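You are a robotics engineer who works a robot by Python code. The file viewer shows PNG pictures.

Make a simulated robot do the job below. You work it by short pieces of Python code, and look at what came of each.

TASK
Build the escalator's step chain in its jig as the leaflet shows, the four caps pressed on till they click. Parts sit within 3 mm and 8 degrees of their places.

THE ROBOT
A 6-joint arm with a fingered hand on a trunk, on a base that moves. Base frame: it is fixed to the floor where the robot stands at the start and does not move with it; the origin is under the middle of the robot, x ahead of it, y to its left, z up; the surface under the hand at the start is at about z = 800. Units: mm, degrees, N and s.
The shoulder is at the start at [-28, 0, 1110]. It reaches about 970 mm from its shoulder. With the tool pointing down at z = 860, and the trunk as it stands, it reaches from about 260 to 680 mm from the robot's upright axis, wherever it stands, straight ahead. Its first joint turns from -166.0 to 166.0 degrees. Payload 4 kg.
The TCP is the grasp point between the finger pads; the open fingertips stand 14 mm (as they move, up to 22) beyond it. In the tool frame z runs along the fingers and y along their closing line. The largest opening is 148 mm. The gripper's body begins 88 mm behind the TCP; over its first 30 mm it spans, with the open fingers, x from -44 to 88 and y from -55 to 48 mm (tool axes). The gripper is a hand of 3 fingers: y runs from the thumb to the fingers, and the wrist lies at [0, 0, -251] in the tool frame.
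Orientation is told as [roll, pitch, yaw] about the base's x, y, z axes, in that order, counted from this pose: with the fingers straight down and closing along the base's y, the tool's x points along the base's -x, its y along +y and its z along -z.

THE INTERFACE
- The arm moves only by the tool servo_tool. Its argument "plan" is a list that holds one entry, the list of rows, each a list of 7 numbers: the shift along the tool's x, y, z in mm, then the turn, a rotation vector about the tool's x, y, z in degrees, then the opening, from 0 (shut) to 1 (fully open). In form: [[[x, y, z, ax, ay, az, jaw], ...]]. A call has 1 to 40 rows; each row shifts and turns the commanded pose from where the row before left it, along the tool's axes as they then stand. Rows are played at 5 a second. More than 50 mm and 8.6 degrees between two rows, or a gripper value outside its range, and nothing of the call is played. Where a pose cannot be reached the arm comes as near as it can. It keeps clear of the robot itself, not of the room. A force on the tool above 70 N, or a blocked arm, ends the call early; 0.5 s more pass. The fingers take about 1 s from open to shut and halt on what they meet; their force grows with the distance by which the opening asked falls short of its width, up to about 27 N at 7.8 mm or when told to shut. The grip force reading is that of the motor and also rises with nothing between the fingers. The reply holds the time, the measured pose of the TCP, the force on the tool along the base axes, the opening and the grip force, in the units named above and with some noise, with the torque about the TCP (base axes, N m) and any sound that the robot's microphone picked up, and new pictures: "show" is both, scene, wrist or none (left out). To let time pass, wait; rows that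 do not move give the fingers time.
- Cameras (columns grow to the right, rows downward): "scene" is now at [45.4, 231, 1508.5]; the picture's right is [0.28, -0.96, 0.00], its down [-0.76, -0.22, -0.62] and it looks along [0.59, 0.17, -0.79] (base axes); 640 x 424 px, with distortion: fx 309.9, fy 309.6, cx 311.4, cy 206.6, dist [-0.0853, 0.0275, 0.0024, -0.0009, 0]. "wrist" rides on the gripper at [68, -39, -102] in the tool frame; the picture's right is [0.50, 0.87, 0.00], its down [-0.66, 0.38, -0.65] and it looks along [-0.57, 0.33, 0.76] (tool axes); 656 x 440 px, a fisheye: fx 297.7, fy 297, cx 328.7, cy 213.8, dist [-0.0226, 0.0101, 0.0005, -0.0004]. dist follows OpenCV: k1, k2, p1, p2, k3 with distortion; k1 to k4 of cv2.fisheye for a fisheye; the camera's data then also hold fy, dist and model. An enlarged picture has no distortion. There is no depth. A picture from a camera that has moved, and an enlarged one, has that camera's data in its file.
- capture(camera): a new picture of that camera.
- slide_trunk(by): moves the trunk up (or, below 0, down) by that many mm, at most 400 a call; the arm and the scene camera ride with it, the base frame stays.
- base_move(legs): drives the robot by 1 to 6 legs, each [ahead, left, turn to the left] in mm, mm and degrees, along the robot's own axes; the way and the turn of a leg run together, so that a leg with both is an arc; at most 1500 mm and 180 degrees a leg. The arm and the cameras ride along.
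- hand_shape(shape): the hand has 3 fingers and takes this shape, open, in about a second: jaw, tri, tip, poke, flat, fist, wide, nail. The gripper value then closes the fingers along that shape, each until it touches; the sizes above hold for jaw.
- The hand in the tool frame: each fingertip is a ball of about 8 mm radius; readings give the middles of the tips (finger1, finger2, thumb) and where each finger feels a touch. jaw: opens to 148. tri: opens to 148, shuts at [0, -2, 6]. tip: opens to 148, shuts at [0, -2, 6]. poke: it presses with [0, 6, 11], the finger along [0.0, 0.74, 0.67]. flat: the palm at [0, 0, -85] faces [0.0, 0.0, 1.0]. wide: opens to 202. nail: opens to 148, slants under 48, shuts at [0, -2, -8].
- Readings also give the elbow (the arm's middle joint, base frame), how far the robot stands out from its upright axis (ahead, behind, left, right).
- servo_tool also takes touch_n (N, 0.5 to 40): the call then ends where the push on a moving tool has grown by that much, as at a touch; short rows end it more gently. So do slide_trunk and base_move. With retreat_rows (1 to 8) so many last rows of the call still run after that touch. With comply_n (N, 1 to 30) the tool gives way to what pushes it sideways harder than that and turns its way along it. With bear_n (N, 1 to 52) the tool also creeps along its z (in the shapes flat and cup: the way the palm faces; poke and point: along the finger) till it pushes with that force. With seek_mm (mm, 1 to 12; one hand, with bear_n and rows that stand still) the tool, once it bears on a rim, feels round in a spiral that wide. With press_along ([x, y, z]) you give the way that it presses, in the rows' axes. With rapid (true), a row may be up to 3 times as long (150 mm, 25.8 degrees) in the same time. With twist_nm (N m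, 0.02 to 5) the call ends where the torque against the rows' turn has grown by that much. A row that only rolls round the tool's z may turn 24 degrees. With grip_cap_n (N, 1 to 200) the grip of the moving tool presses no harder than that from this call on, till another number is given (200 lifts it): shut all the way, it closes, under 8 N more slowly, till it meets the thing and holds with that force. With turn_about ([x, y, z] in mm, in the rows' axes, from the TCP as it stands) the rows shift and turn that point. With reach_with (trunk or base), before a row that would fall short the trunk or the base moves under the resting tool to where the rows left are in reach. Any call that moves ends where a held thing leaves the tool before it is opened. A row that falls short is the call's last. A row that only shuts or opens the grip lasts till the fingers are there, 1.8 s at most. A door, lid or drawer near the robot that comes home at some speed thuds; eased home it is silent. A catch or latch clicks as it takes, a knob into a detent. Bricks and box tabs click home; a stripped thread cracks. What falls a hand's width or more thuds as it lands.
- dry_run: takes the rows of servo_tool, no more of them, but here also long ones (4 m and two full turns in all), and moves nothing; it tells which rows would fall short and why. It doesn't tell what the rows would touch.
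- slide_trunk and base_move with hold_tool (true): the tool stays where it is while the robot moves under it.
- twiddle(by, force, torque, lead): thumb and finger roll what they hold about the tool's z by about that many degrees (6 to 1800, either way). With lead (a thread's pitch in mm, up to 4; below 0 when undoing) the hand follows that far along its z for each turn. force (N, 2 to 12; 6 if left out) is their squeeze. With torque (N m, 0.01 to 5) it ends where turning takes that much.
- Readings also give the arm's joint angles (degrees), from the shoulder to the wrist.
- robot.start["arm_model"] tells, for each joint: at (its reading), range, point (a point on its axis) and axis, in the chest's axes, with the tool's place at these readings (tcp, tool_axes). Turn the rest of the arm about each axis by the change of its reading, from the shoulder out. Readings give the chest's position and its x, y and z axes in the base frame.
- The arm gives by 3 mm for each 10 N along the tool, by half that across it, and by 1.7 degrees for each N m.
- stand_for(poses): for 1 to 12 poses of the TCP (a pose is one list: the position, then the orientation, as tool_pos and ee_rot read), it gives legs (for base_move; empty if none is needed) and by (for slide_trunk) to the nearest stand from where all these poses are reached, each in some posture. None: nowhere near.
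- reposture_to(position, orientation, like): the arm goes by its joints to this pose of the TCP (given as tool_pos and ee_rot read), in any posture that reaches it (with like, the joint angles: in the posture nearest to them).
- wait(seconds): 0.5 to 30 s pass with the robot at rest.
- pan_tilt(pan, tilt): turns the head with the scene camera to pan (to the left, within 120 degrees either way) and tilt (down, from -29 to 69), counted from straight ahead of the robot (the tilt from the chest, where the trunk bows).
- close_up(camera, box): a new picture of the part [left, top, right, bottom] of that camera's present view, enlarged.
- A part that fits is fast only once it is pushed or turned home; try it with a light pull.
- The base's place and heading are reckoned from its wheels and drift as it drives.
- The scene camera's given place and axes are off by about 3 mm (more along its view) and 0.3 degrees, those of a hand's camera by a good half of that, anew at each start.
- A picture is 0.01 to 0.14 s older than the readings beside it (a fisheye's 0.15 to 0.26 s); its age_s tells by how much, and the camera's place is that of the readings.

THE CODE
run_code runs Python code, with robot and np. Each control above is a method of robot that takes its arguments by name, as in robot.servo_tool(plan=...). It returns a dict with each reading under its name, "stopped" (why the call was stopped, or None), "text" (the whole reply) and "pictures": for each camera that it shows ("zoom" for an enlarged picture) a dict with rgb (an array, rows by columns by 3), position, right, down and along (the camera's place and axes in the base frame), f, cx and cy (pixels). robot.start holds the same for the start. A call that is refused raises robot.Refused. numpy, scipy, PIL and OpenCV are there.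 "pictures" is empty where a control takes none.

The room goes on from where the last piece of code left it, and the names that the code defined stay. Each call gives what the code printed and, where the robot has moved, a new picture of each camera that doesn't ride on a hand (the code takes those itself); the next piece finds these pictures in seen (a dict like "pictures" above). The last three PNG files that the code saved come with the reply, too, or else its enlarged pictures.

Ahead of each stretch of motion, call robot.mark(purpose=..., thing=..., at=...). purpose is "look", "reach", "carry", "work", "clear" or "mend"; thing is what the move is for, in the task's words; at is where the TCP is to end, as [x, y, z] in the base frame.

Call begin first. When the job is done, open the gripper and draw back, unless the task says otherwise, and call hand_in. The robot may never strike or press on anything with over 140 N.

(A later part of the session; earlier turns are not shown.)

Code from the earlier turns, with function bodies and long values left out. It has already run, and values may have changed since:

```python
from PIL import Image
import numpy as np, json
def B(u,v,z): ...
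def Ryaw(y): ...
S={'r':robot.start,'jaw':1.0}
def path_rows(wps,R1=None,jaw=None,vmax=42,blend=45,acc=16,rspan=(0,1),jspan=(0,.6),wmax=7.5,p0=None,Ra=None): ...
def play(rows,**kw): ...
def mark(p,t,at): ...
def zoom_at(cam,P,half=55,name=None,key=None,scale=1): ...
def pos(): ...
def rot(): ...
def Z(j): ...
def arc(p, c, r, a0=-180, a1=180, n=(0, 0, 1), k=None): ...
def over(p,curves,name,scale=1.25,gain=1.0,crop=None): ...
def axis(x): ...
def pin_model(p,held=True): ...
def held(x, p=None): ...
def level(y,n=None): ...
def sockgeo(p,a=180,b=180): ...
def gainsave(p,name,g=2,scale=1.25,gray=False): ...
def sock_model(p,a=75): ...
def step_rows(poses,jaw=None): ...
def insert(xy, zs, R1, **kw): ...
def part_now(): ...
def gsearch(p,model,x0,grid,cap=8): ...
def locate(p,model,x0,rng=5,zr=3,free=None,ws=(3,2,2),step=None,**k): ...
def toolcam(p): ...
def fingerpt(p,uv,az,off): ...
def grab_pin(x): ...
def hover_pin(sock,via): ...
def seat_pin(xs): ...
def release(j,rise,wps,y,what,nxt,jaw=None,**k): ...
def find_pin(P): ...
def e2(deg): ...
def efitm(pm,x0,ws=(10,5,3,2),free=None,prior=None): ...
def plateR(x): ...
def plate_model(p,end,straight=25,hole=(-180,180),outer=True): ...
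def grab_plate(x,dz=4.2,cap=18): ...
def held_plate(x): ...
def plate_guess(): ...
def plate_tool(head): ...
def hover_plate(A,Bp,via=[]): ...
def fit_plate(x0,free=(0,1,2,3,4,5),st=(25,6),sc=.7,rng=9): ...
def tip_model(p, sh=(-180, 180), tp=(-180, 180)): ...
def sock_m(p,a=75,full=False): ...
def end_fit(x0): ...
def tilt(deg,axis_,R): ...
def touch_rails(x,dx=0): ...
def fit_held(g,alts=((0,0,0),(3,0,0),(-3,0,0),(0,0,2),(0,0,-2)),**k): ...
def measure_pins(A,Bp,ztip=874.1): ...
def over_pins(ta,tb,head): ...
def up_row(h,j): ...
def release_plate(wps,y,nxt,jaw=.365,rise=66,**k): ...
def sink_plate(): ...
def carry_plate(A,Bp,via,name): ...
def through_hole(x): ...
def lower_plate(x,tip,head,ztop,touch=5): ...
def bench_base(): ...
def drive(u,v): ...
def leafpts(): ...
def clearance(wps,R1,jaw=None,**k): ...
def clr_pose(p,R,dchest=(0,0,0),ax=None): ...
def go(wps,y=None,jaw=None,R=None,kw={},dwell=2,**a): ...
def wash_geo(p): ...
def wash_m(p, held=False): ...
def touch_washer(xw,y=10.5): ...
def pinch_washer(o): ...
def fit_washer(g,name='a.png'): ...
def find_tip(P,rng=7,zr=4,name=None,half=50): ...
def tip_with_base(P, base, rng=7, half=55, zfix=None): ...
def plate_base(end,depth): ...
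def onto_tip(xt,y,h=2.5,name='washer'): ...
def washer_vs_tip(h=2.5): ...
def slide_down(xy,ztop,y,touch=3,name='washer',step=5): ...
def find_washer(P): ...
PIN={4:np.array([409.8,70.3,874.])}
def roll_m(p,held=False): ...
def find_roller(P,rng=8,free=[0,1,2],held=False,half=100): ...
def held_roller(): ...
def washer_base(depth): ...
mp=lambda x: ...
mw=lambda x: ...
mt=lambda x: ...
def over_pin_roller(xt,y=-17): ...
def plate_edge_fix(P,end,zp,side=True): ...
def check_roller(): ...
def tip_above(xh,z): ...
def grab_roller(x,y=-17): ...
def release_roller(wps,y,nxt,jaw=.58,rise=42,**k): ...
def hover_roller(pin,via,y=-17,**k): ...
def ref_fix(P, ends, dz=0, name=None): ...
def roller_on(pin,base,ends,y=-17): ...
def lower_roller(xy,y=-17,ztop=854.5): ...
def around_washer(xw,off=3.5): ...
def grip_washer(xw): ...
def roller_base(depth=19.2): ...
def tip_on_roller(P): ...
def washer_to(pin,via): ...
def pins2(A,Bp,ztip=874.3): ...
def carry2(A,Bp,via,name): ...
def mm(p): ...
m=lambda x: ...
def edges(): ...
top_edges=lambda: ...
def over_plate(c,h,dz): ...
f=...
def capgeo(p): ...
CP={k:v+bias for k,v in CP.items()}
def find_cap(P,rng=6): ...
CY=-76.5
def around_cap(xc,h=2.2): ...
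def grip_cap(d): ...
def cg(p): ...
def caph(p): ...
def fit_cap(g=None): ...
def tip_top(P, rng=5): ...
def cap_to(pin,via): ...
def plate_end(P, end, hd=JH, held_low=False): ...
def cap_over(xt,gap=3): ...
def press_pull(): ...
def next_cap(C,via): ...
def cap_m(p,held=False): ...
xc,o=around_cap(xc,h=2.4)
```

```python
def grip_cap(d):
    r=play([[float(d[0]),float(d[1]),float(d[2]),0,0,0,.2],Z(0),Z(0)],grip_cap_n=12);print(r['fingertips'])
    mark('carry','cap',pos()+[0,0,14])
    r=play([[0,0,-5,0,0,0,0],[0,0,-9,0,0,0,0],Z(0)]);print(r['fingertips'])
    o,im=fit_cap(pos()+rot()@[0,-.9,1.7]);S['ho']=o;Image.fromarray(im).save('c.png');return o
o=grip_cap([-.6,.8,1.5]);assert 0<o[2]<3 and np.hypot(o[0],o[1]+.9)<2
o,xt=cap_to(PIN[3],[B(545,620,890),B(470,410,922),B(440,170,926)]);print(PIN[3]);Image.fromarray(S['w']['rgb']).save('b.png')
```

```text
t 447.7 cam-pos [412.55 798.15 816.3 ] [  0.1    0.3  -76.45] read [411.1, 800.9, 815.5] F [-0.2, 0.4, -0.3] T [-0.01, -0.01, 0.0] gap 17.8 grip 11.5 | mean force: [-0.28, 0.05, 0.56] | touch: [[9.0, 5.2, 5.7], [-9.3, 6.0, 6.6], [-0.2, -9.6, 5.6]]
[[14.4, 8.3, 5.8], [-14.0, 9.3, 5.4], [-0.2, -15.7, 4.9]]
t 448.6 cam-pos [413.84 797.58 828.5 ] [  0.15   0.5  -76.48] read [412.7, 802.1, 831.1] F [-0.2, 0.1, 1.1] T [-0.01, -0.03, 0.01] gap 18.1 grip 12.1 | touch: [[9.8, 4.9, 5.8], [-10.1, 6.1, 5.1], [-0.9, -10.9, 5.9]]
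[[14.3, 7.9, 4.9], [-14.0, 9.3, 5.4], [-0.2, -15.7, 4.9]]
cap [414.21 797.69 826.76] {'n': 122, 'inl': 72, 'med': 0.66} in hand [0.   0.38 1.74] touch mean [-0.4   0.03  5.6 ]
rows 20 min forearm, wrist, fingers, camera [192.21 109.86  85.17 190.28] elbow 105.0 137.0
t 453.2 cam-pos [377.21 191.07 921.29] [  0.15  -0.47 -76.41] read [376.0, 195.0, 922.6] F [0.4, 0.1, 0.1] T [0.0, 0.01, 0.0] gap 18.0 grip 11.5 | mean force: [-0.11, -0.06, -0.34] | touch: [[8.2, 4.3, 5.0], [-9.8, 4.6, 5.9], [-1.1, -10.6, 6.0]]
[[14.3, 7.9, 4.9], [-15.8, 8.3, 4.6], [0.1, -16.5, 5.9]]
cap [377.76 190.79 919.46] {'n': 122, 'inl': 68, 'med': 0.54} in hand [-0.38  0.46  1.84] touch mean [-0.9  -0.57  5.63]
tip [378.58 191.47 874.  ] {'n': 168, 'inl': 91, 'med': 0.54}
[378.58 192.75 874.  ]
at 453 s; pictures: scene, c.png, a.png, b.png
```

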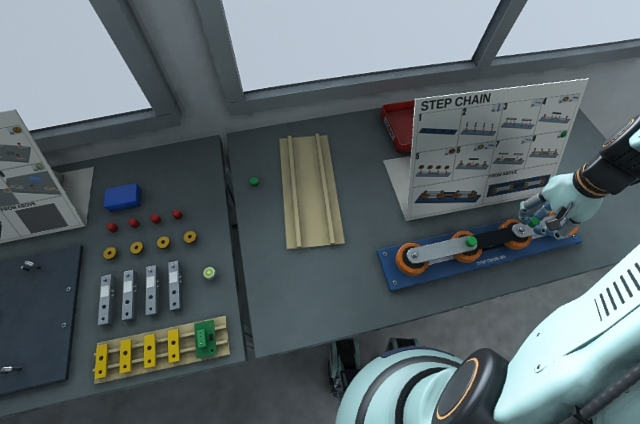

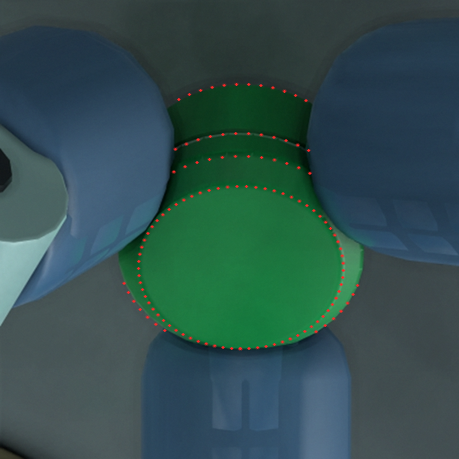

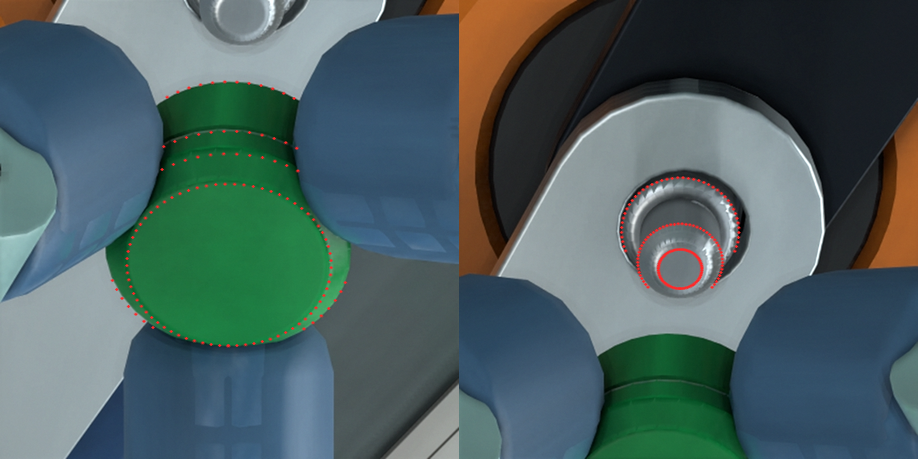

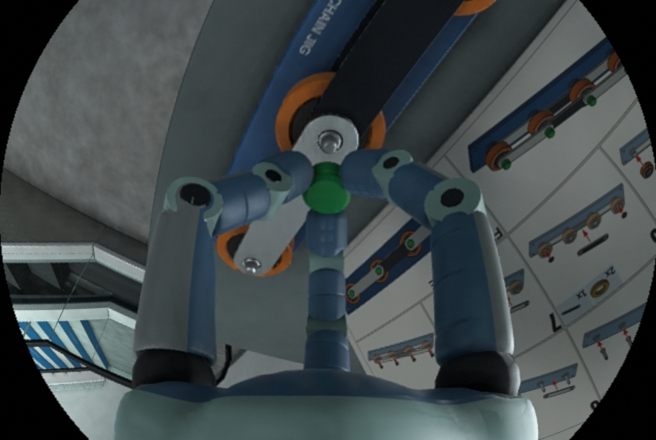

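```python
S['ho']=o.copy();xh,im=plate_end(xt,1);Image.fromarray(im).save('b.png')
ta,tb,head=pins2(xt,PIN[4])
```

```text
plate hole [379.35 191.46 863.64] {'n': 79, 'inl': 76, 'med': 0.25}
far [409.07  62.44 874.3 ] {'n': 144, 'inl': 89, 'med': 0.6}
near [378.25 191.81 874.3 ] {'n': 144, 'inl': 80, 'med': 0.66}
tips [378.39 191.66 873.92] [409.29  61.96 873.92] heading 13.399959938968479
at 453 s; pictures: b.png, a.png
```

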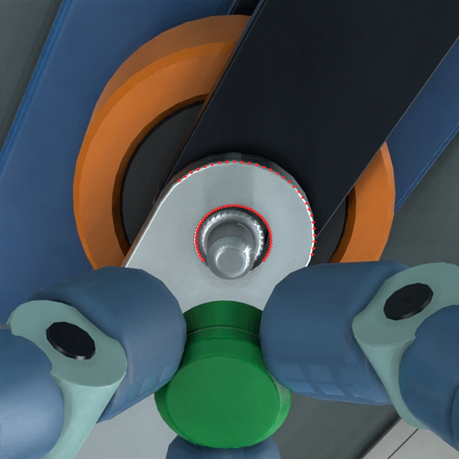

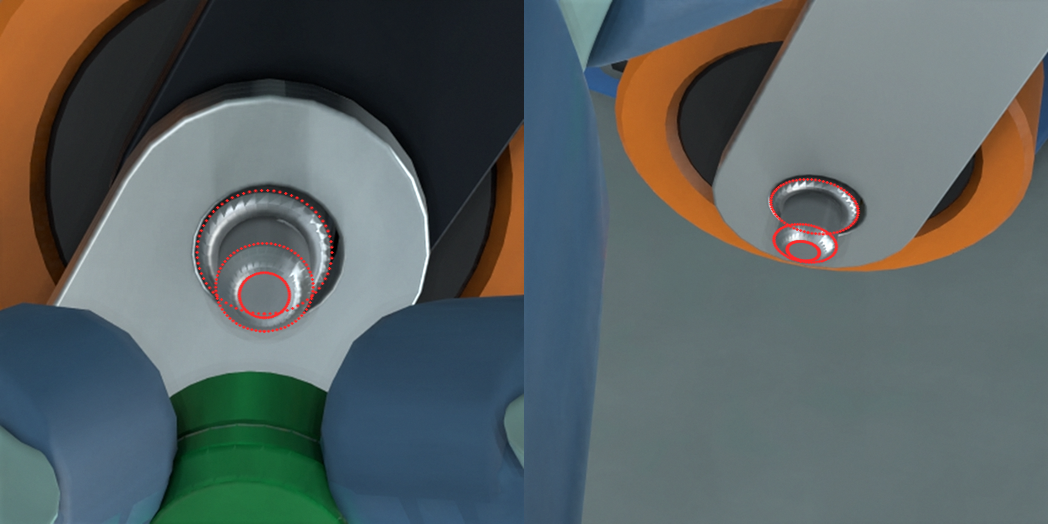

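```python
xt=np.array([378.5,191.55,873.9]);dph=xt-xh[:3];print(dph)
cap_over(xt)
o,im=fit_cap();xh2,im2=plate_end(xt,1,held_low=True);Image.fromarray(np.hstack([im,im2])).save('a.png')
print('tip now',xh2[:3]+dph,'cap',pos()+rot()@o)
```

```text
[-0.85  0.09 10.26]
t 454.5 cam-pos [378.9  194.74 893.18] [ -0.37   0.22 -76.43] read [376.9, 197.3, 894.2] F [0.1, 1.4, -0.6] T [0.01, 0.01, -0.03] gap 18.0 grip 12.0 | mean force: [-0.11, 0.33, -0.38] | touch: [[8.7, 5.4, 5.6], [-9.1, 4.5, 5.8], [-1.3, -11.3, 5.7]]
cap [379.4  194.51 891.35] {'n': 122, 'inl': 64, 'med': 0.6} in hand [-0.34  0.44  1.82] touch mean [-0.57 -0.47  5.7 ]
plate hole [378.65 194.47 867.03] {'n': 59, 'inl': 44, 'med': 0.31}
tip now [377.8  194.56 877.3 ] cap [379.4  194.51 891.35]
at 455 s; pictures: scene, a.png
```

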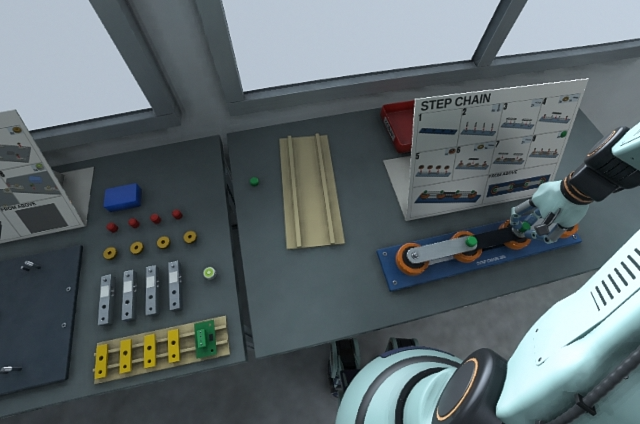

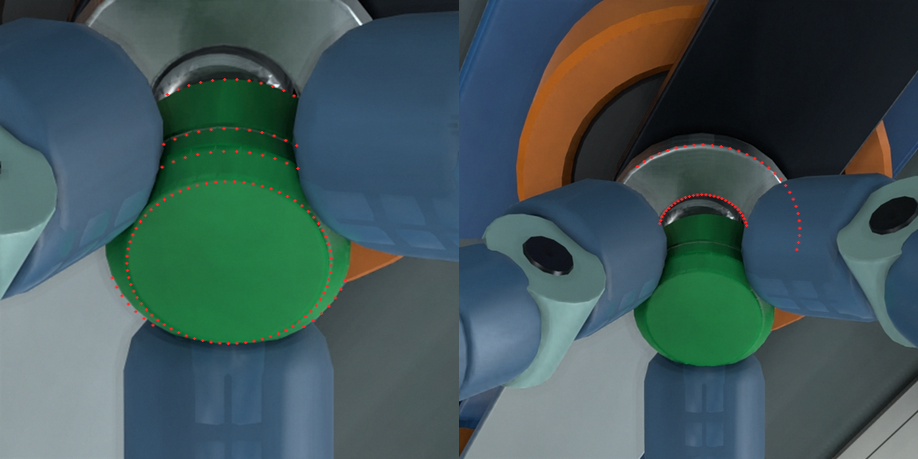

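```python
S['ho']=o.copy();tip=part_now()[:2]+[-.3,-1.35];seat=865.3+13.9;R1=Ryaw(CY);mark('work','cap',np.r_[tip[:2],seat]-R1@S['ho'])
r=insert(tip[:2],[seat+h for h in (11.3,10,8,6,4.5,3,1.5,0,-1.5,-3)],R1,touch_n=8);print('cap top over seat',part_now()[2]-seat,r['fingertips'])
o,im=fit_cap();q=zoom_at('wrist',part_now()-[0,0,12],75);Image.fromarray(np.hstack([im,over(q,[],None,.7,1)])).save('a.png')
```

```text
t 456.9 cam-pos [378.45 192.37 879.54] [  0.22  -0.07 -76.33] read [376.1, 195.5, 881.0] F [-0.9, 0.3, 7.2] T [0.02, 0.06, -0.01] gap 19.3 grip 11.7 | touch: [[8.7, 5.0, 4.3], [-10.4, 5.3, 4.7], [-0.6, -11.9, 4.7]] | heard: snap
cap top over seat -1.4844699165288375 [[14.3, 7.9, 4.9], [-15.8, 8.3, 4.6], [-0.4, -16.4, 4.9]]
cap [378.95 192.39 878.85] {'n': 122, 'inl': 68, 'med': 0.73} in hand [-0.1   0.49  0.68] touch mean [-0.77 -0.53  4.57]
at 457 s; pictures: scene, a.png
```

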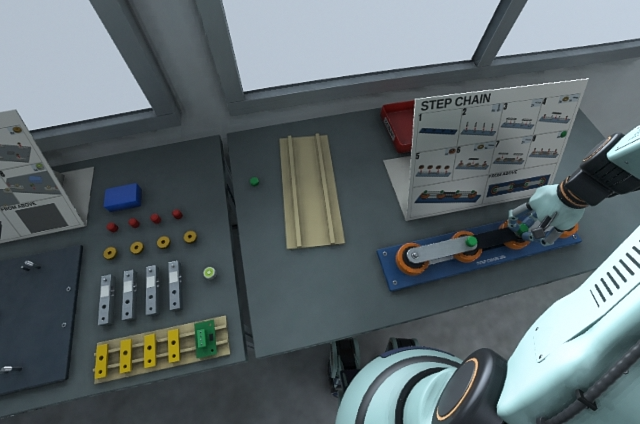

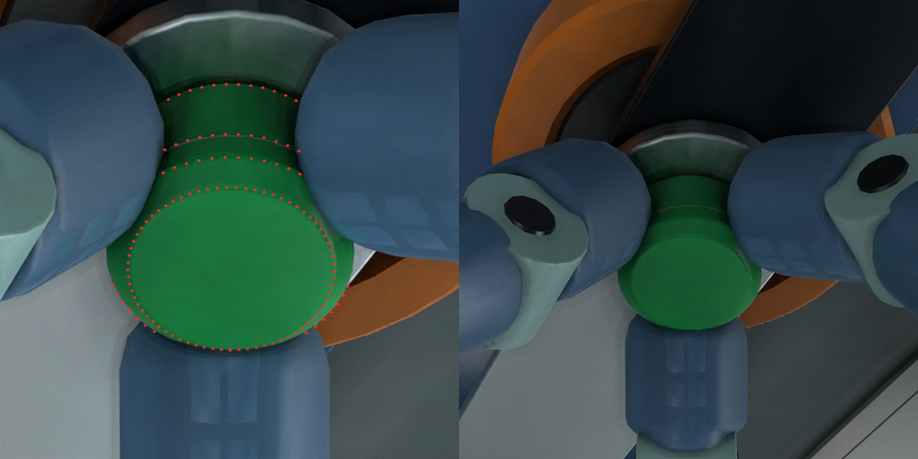

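```python
def pull():
    mark('work','cap',pos()+[0,0,1]);z0=S['r']['tool_pos'][2]
    r=play([[0,0,-2,0,0,0,0],[0,0,-1.5,0,0,0,0],[0,0,-1.1,0,0,0,0],Z(0),Z(0)]);f=r['force'][2];print('pulled',f,'rise',r['tool_pos'][2]-z0);return f
f=pull();assert f<-2
xc,i=next_cap(CP[2],[B(445,170,926),B(472,420,922),B(660,620,885)]);print(xc[:3]-CP[2])
```

```text
t 458.0 cam-pos [378.25 192.94 882.84] [  0.16   0.06 -76.47] read [376.4, 195.5, 883.2] F [-0.9, 1.3, 0.6] T [0.0, 0.04, -0.01] gap 19.0 grip 11.8 | mean force: [-0.13, 0.12, 0.57] | touch: [[9.4, 5.8, 5.9], [-11.2, 5.3, 5.7], [0.2, -11.4, 6.2]]
pulled 0.6 rise 2.2000000000000455
Traceback (most recent call last):
  File "code210", line 4, in <module>
    f=pull();assert f<-2
                    ^^^^
AssertionError
at 458 s; pictures: scene
```

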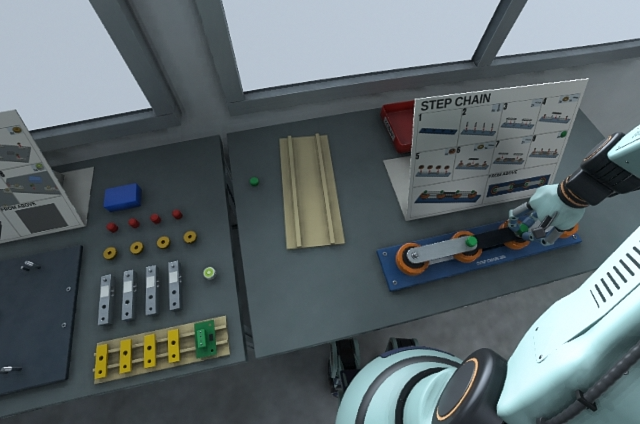

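```python
o,im=fit_cap();z0=S['r']['tool_pos'][2]
r=play([[0,0,-1.1,0,0,0,0],[0,0,-1.1,0,0,0,0],Z(0),Z(0)],touch_n=5);print('pulled',r['force'][2],'rise',r['tool_pos'][2]-z0)
o,im2=fit_cap();Image.fromarray(np.hstack([im,im2])).save('a.png')
```

```text
cap [378.77 192.75 881.11] {'n': 122, 'inl': 76, 'med': 0.66} in hand [-0.3   0.45  1.73] touch mean [-0.53 -0.1   5.93]
t 459.2 cam-pos [378.92 192.27 882.39] [  0.15   0.17 -76.43] read [376.7, 195.1, 883.7] F [-0.7, 1.3, -1.8] T [-0.02, 0.02, -0.05] gap 18.2 grip 12.2 | touch: [[10.4, 5.0, 4.9], [-9.6, 4.7, 5.2], [0.0, -11.1, 6.6]] | stopped in row 3: the force on the tool changed by as much as was asked; the commanded pose now lies on the row's line, as far along as the tool got
pulled -1.8 rise 0.5
cap [379.11 192.58 880.31] {'n': 122, 'inl': 80, 'med': 0.6} in hand [0.25 0.26 2.08] touch mean [ 0.27 -0.47  5.57]
at 459 s; pictures: scene, a.png
```

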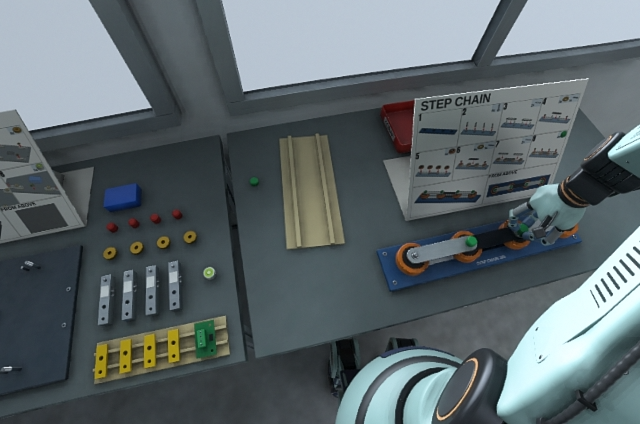

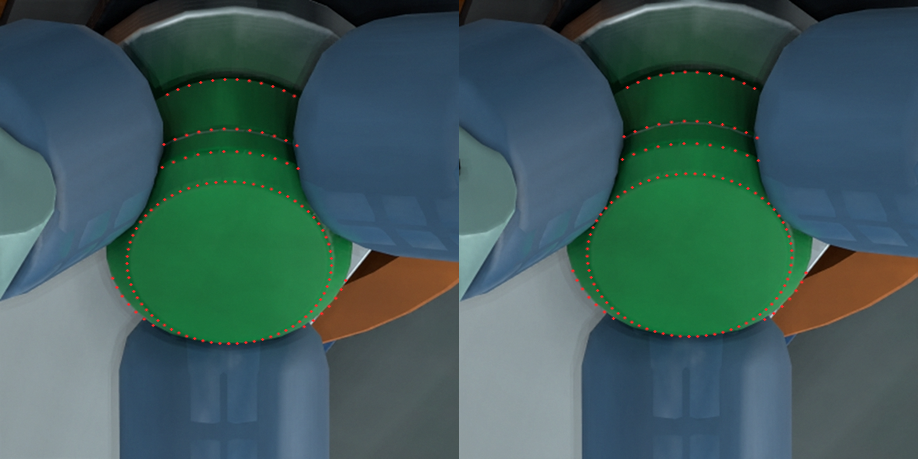

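```python
xc,i=next_cap(CP[2],[B(445,170,926),B(472,420,922),B(660,620,885)]);print(xc[:3]-CP[2])
```

```text
rows 21 min forearm, wrist, fingers, camera [183.54 108.65  79.59 187.44] elbow 75.0 137.0
t 464.9 cam-pos [539.25 829.54 847.  ] [ -0.26  -0.14 -76.44] read [537.5, 832.5, 846.9] F [0.5, 0.6, -0.1] T [0.0, 0.02, -0.01] gap 34.9 grip 0.0 | mean force: [0.3, 0.15, -0.14]
cap [541.39 829.99 813.46   0.     0.  ] {'n': 178, 'inl': 116, 'med': 0.29} [715.42 685.68 813.46]
[0.85 1.17 0.96]
at 465 s; pictures: scene, a.png
```

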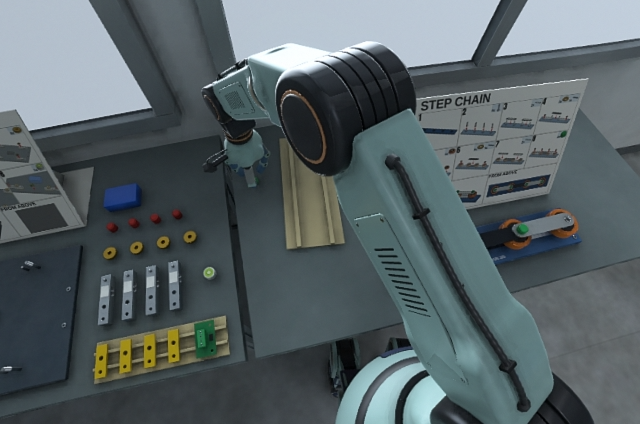

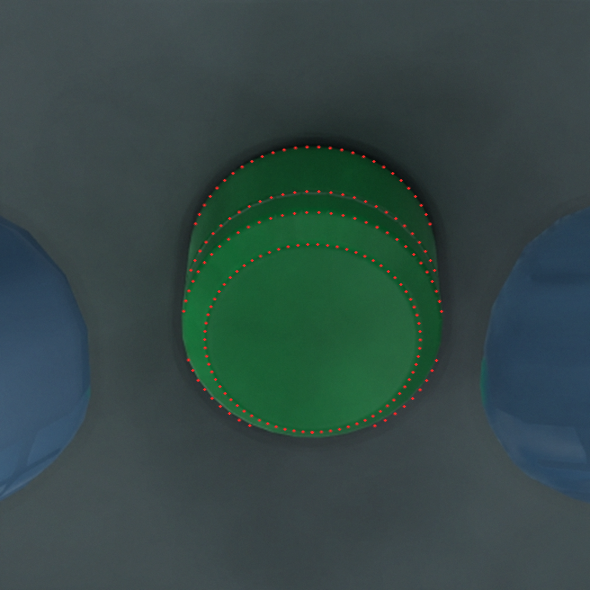

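```python
xc,o=around_cap(xc,h=1.6)
```

```text
t 467.3 cam-pos [541.75 829.67 814.88] [  0.2    0.05 -76.44] read [541.3, 832.1, 815.1] F [0.2, 0.7, 2.1] T [0.01, 0.01, 0.01] gap 31.2 grip 0.1 | mean force: [-0.04, -0.21, -0.18] | touch: [-, -, [-0.9, -24.6, 14.9]]
[[19.6, 11.2, 6.4], [-19.2, 10.6, 5.2], [-0.4, -23.3, 5.2]]
cap [540.92 829.82 813.17   0.     0.  ] {'n': 148, 'inl': 83, 'med': 0.55} in tool [ 0.34 -0.77  1.7 ]
at 467 s; pictures: scene, a.png
```

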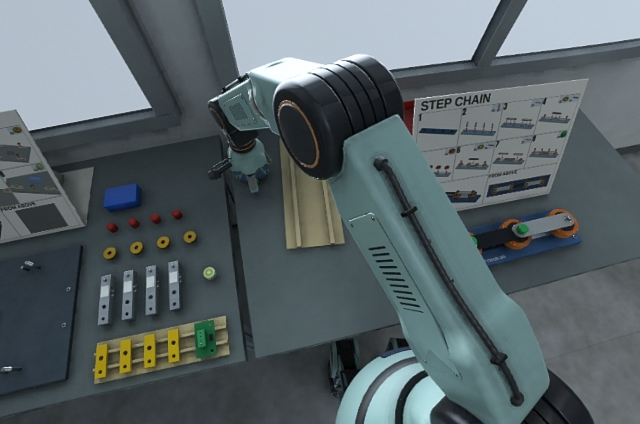

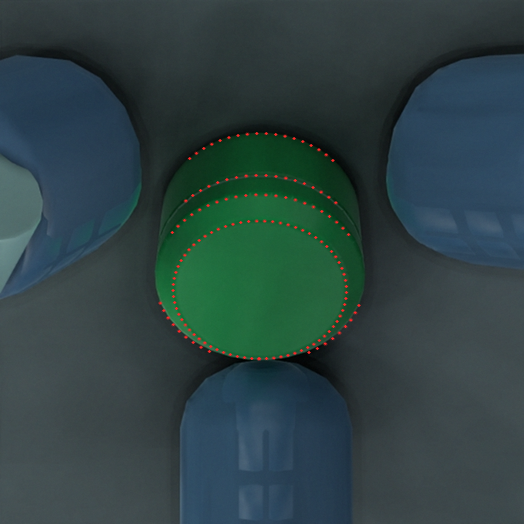

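```python
o=grip_cap([.3,-.3,-1.0]);assert 0<o[2]<3 and np.hypot(o[0],o[1]+.5)<2.2
o,xt=cap_to(PIN[4],[B(650,620,890),B(472,420,924),B(440,40,928)]);print(PIN[4]);Image.fromarray(S['w']['rgb']).save('b.png')
```

```text
t 469.0 cam-pos [541.3  829.94 814.05] [  0.15   0.12 -76.47] read [540.0, 832.5, 815.4] F [-1.1, -0.3, -0.2] T [0.02, -0.02, 0.01] gap 19.0 grip 11.3 | mean force: [-0.04, -0.19, -0.25] | touch: [[8.0, 6.6, 5.9], [-11.5, 6.2, 5.3], [-1.6, -10.4, 5.2]]
[[13.2, 6.6, 5.2], [-15.1, 9.1, 5.2], [-0.9, -14.9, 5.0]]
t 469.8 cam-pos [542.07 830.86 829.44] [  0.23   0.1  -76.45] read [542.0, 833.6, 829.1] F [1.2, 0.2, -0.4] T [0.03, -0.01, 0.03] gap 18.5 grip 12.3 | touch: [[7.5, 4.2, 5.2], [-10.5, 5.0, 4.5], [-0.3, -11.6, 4.8]]
[[13.2, 6.6, 5.2], [-16.1, 8.5, 5.2], [-0.9, -14.9, 5.0]]
cap [542.89 829.1  827.66] {'n': 122, 'inl': 56, 'med': 0.58} in hand [-1.9   0.38  1.78] touch mean [-1.1  -0.8   4.83]
rows 25 min forearm, wrist, fingers, camera [187.2  107.77  81.56 185.11] elbow 74.0 137.0
t 475.2 cam-pos [409.11  63.5  918.32] [  0.24   0.2  -76.38] read [407.6, 65.7, 919.6] F [-0.4, 0.1, -0.3] T [0.0, -0.05, 0.01] gap 18.1 grip 11.8 | mean force: [-0.1, -0.31, -0.27] | touch: [[7.5, 5.9, 5.3], [-10.5, 6.8, 4.6], [0.0, -10.0, 4.1]]
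[[12.9, 7.8, 5.5], [-14.1, 8.9, 5.1], [-0.1, -14.7, 4.8]]
cap [411.24  62.13 917.17] {'n': 122, 'inl': 63, 'med': 0.81} in hand [-1.83  1.74  1.15] touch mean [-1.    0.9   4.67]
tip [410.05  63.97 874.  ] {'n': 168, 'inl': 85, 'med': 0.69}
[409.14  62.96 874.  ]
at 475 s; pictures: scene, c.png, a.png, b.png
```

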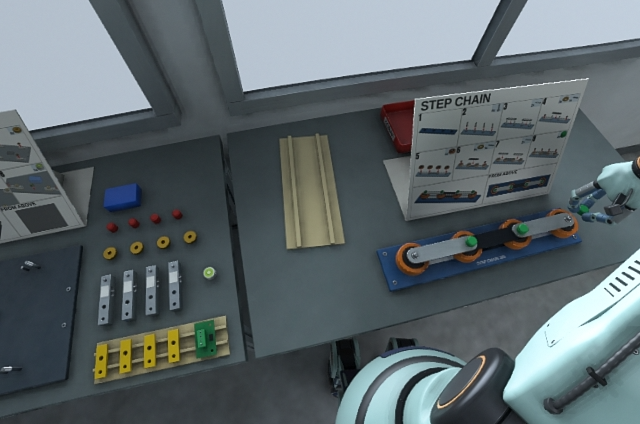

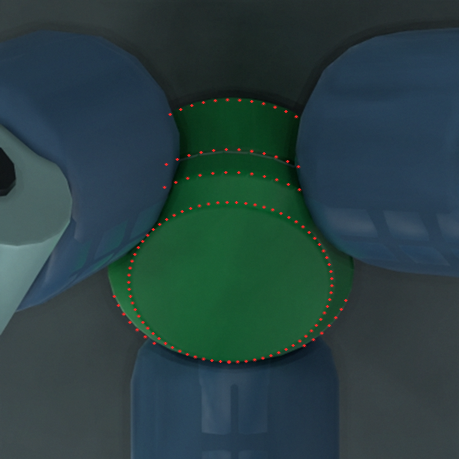

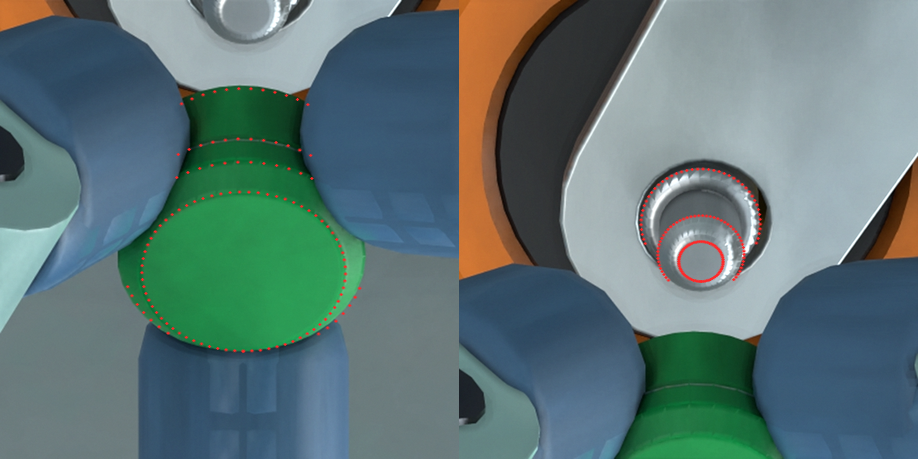

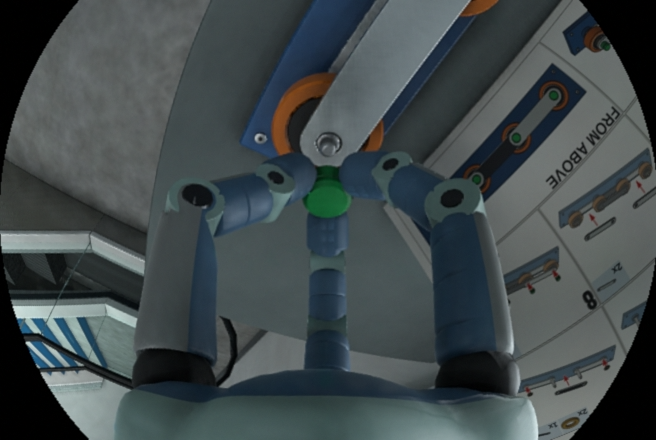

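```python
def fit_cap5(o0):
    z=zoom_at('wrist',pos()+rot()@o0-[0,0,5],42)
    def m(x):
        n=axis(x);c=np.array(x[:3])
        return [arc(z,c,9.0,-180,180,n),arc(z,c-n*1.72,10.88,80,135,n),arc(z,c-n*1.72,10.88,-135,-80,n),arc(z,c-n*1.72,10.88,-26,26,n),arc(z,c-n*5.23,10.88,-24,24,n),arc(z,c-n*13.4,10.88,-26,26,n)]
    x0=np.r_[pos()+rot()@o0,np.degrees(rot()@[0,0,-1.])[:2]]
    x,i=efitm([(z,m)],x0,ws=(8,5,3,2),free=[0,1,2,3,4]);n=rot().T@axis(x);o=rot().T@(x[:3]-pos());print(x,i,'top',o,'tilt',np.degrees(n[:2]),'bottom',o-13.9*n);return o,n,over(z,m(x),None,.9,1.3)
o5,n5,im=fit_cap5(o)
xh,im2=plate_end(xt,-1);Image.fromarray(im).save('a.png');Image.fromarray(im2).save('b.png')
```

```text
[410.59  62.65 918.31   2.46  -0.27] {'n': 123, 'inl': 86, 'med': 0.32} top [-1.17  1.24  0.  ] tilt [-0.64  2.56] bottom [-1.02  0.62 13.89]
plate hole [410.43  64.25 864.58] {'n': 82, 'inl': 75, 'med': 0.28}
at 475 s; pictures: a.png, b.png
```

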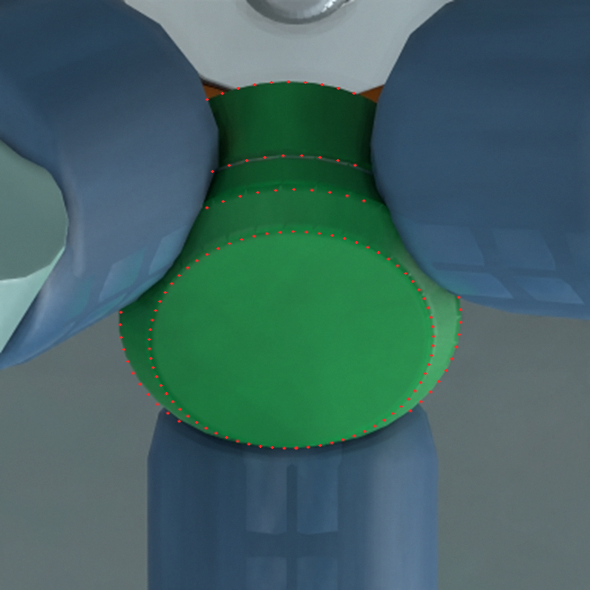

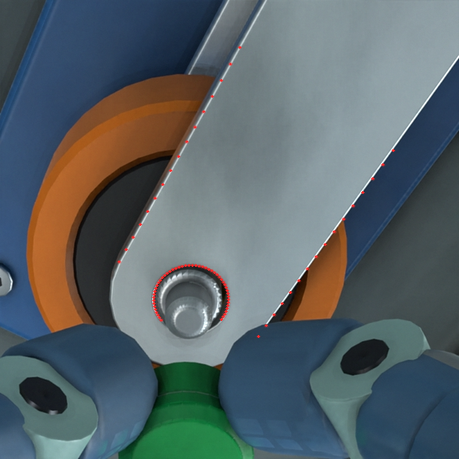

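```python
S['ho']=np.array([-1.55,1.45,.6]);S['hn']=n5.copy();xt=np.array([410.27,63.74,873.4]);dph=xt-xh[:3]
R1=level(CY);tgt=xt+[0,0,13.9+3]-R1@S['ho'];mark('carry','cap',tgt);rd0=np.array(S['r']['tool_pos']);cp0=pos()
r=go([tgt+[0,0,12],tgt],R=R1,vmax=11,acc=6,blend=8,rspan=(0,.6),dwell=2);assert r['stopped'] is None
o5,n5b,im=fit_cap5(S['ho']);xh2,im2=plate_end(xt,-1,held_low=True);Image.fromarray(im).save('a.png');Image.fromarray(im2).save('b.png')
bot=part_now()-13.9*(rot()@S['hn']);print('tip now',xh2[:3]+dph,'cap bottom',bot,'by the arm',cp0+np.array(r['tool_pos'])-rd0+bot-pos(),'tip before',xt)
```

```text
t 476.9 cam-pos [407.85  65.14 890.63] [  2.2   -0.86 -76.54] read [406.3, 67.7, 891.3] F [-0.5, 0.8, 0.6] T [0.01, 0.02, 0.01] gap 18.1 grip 12.1 | mean force: [-0.18, 0.05, -0.21] | touch: [[7.6, 5.1, 5.4], [-9.7, 7.3, 3.6], [0.2, -10.6, 3.7]]
[409.32  64.83 890.96   0.42   1.97] {'n': 123, 'inl': 84, 'med': 0.36} top [-0.65  1.37 -0.26] tilt [0.95 3.06] bottom [-0.89  0.63 13.61]
plate hole [411.1   63.04 863.81] {'n': 62, 'inl': 47, 'med': 0.18}
tip now [410.95  62.53 872.63] cap bottom [409.57  63.9  876.21] by the arm [409.53  64.25 875.6 ] tip before [410.27  63.74 873.4 ]
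at 477 s; pictures: scene, a.png, b.png
```

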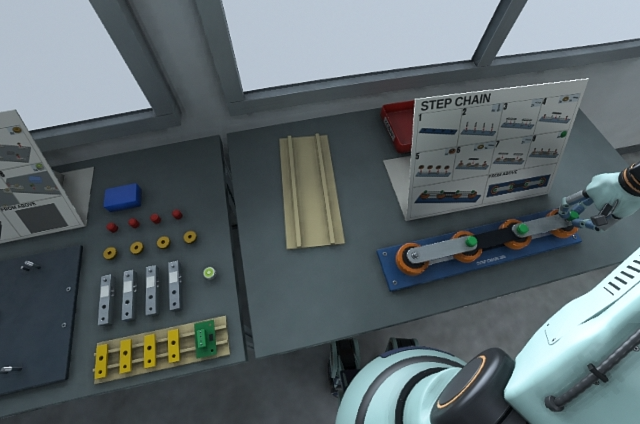

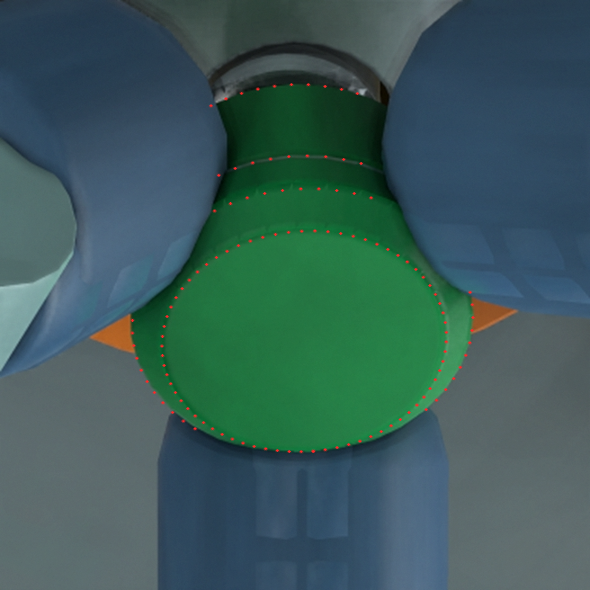

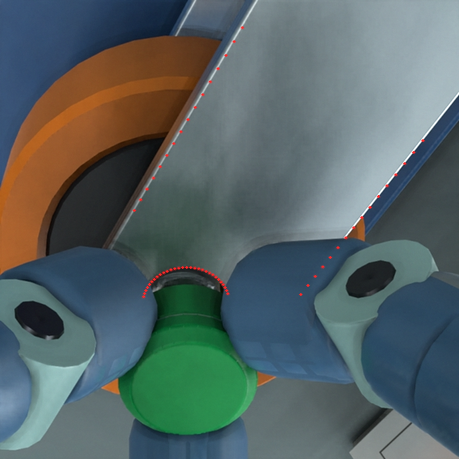

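```python
tip=bot[:2]+[.95,-.85];seat=878.4;mark('work','cap',np.r_[tip[:2],seat]-R1@S['ho'])
r=insert(tip[:2],[seat+h for h in (11,10,8,6,4.5,3,1.5,0,-1.5,-3)],R1,touch_n=8);print('cap top over seat',part_now()[2]-seat,r['fingertips'])
o5,n5b,im=fit_cap5(S['ho']);q=zoom_at('wrist',part_now()-[0,0,12],75);Image.fromarray(np.hstack([im,over(q,[],None,.9,1)])).save('a.png')
```

```text
t 479.5 cam-pos [407.12  64.8  879.99] [  2.4   -0.46 -76.55] read [406.0, 67.0, 881.9] F [1.1, -0.2, 2.1] T [-0.05, 0.0, -0.01] gap 18.8 grip 12.5 | touch: [[8.5, 5.3, 3.1], [-10.6, 5.5, 3.9], [-0.4, -9.4, 5.4]] | stopped in row 10: the force on the tool changed by as much as was asked; the commanded pose now lies on the row's line, as far along as the tool got
cap top over seat 1.0591398513063268 [[12.9, 7.8, 5.5], [-13.6, 8.0, 5.1], [-0.1, -14.7, 4.8]]
[408.45  64.28 881.11   0.46   0.29] {'n': 123, 'inl': 93, 'med': 0.3} top [-0.83  1.22 -1.07] tilt [-0.28  2.92] bottom [-0.76  0.51 12.81]
at 480 s; pictures: scene, a.png
```

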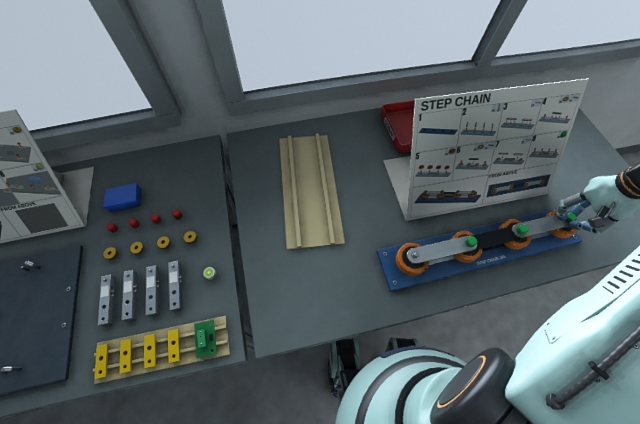

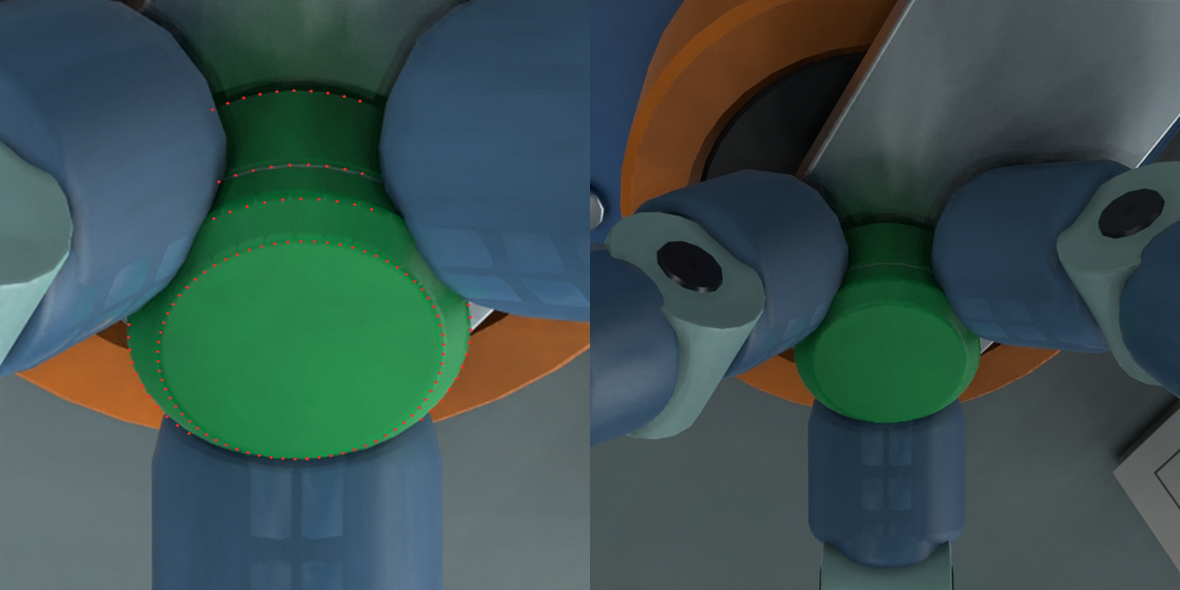

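```python
mark('work','cap',pos()-[0,0,2])
r=play([up_row(-1.3,0) for k in range(5)]+[Z(0)],touch_n=15);print(r['fingertips'])
o5,n5b,im=fit_cap5(S['ho']-[0,0,1.5]);q=zoom_at('wrist',part_now()-[0,0,12],75);Image.fromarray(np.hstack([im,over(q,[],None,.9,1)])).save('a.png')
```

```text
t 481.4 cam-pos [407.31  64.53 879.67] [  2.41  -0.43 -76.57] read [406.1, 66.7, 881.6] F [1.0, -0.7, 3.8] T [0.0, 0.01, -0.01] gap 18.9 grip 12.3 | touch: [[7.5, 6.1, 4.8], [-10.8, 6.9, 3.6], [0.0, -10.4, 5.0]] | stopped in row 6: the force on the tool changed by as much as was asked; the commanded pose now lies on the row's line, as far along as the tool got
[[12.9, 7.8, 5.5], [-13.6, 8.0, 5.1], [-0.3, -14.2, 3.5]]
[408.96  64.05 880.82   0.92   0.75] {'n': 123, 'inl': 86, 'med': 0.41} top [-0.86  1.53 -1.08] tilt [0.08 3.48] bottom [-0.88  0.69 12.79]
at 481 s; pictures: scene, a.png
```

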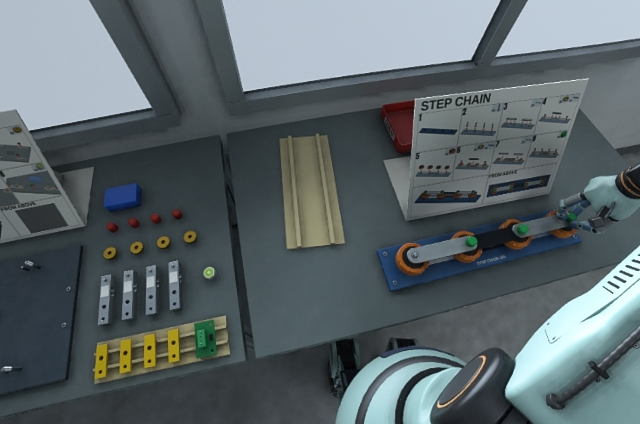

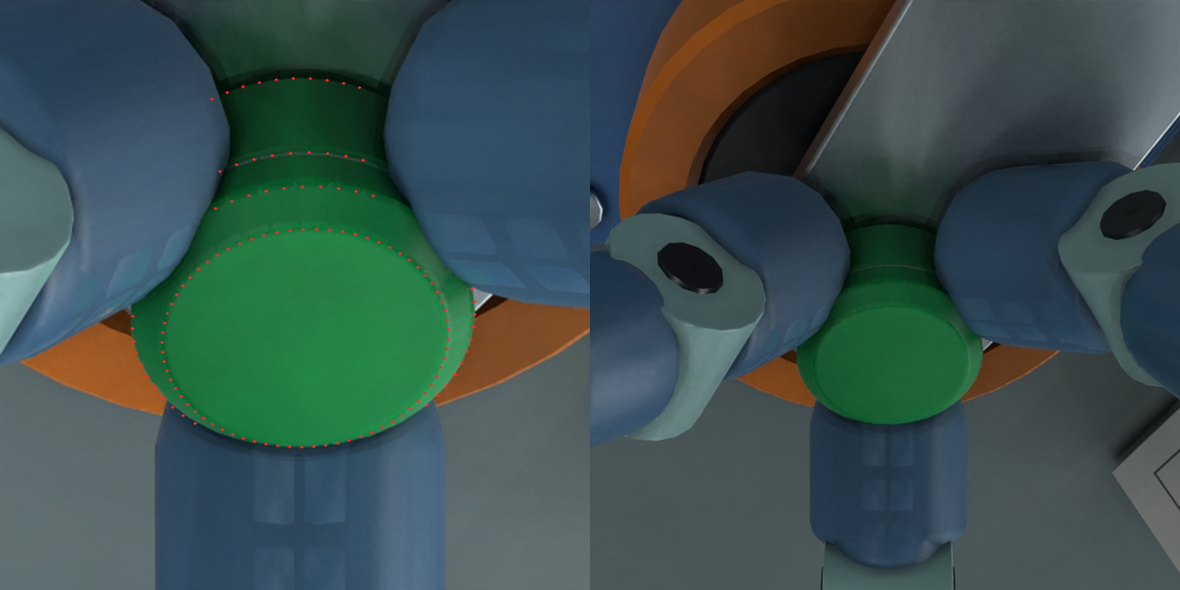

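```python
print(S['r']['text'][-420:])
ims=[]
for k in (4,3,2):
    q=zoom_at('scene',PIN[k]-[0,0,5],16);g=np.clip((q['rgb']/255.)**.7*255*1.1,0,255).astype('uint8');ims.append(g)
Image.fromarray(np.hstack(ims)).save('a.png')
q=zoom_at('wrist',part_now()-[0,0,14]+11*e2(133.5),28);gainsave(q,'b.png',scale=1.2)
```

```text
el left (down, up): [-261.0, 55.0]
robot x, y, heading: [72.3, 463.6, 0.5]
stands out: [382.0, 287.0, 335.0, 462.0]
chest position: [9.3, 465.5, 1114.3]
chest axes: [[0.9894, 0.0084, -0.1453], [-0.0085, 1.0, -0.0002], [0.1453, 0.0015, 0.9894]]
head pan, tilt: [0.0, 61.9]
stopped in row 6: the force on the tool changed by as much as was asked; the commanded pose now lies on the row's line, as far along as the tool got
at 481 s; pictures: a.png, b.png
```

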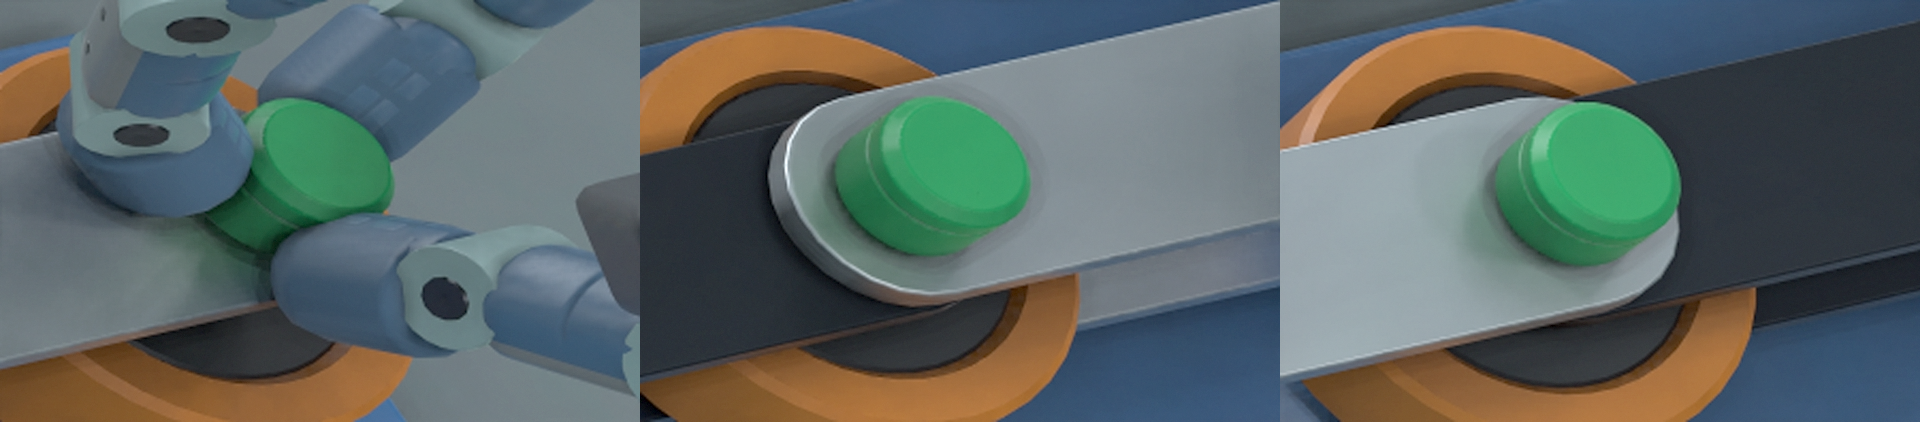

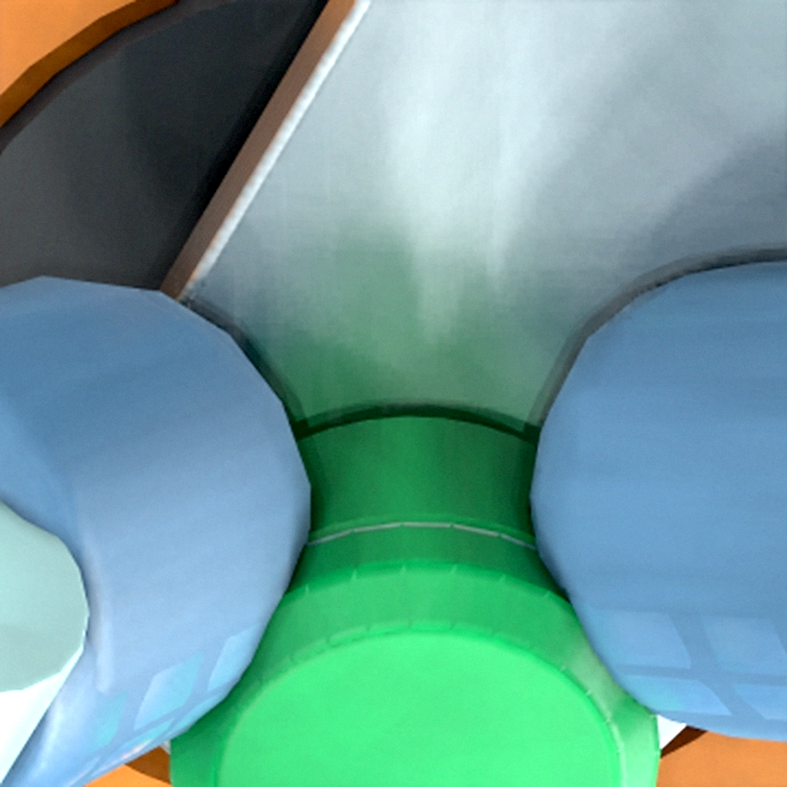

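```python
ct=pos()+rot()@[-1.1,1.3,-.6];R1=Ryaw(CY);tgt=ct+[0,0,2.6]-R1@[0,-.3,0];print(tgt-pos());mark('mend','cap',tgt)
rows=[up_row(1.2,.2)];p1=pos()+[0,0,0]
rows+=step_rows([(tgt,R1)],jaw=.2)+[Z(.2),Z(0),Z(0)]
r=play(rows,grip_cap_n=14);print(r['fingertips'])
o5,n5b,im=fit_cap5(rot().T@(ct-pos()));Image.fromarray(im).save('a.png')
```

```text
[ 1.78 -0.7   3.26]
t 483.7 cam-pos [409.35  63.39 883.39] [ -0.01  -0.16 -76.46] read [408.3, 66.1, 885.4] F [0.0, 0.8, -0.5] T [-0.01, 0.01, 0.0] gap 18.3 grip 14.2 | mean force: [-0.11, -0.19, 0.46] | touch: [[8.6, 6.9, 4.8], [-9.6, 5.0, 5.4], [1.8, -10.8, 5.2]]
[[12.7, 7.7, 5.3], [-14.7, 6.4, 5.2], [0.4, -15.7, 4.5]]
[408.21  64.86 882.16  -0.92   1.09] {'n': 123, 'inl': 29, 'med': 0.59} top [ 1.71 -0.76  1.23] tilt [ 1.12 -0.66] bottom [ 1.44 -0.61 15.13]
at 484 s; pictures: scene, a.png
```

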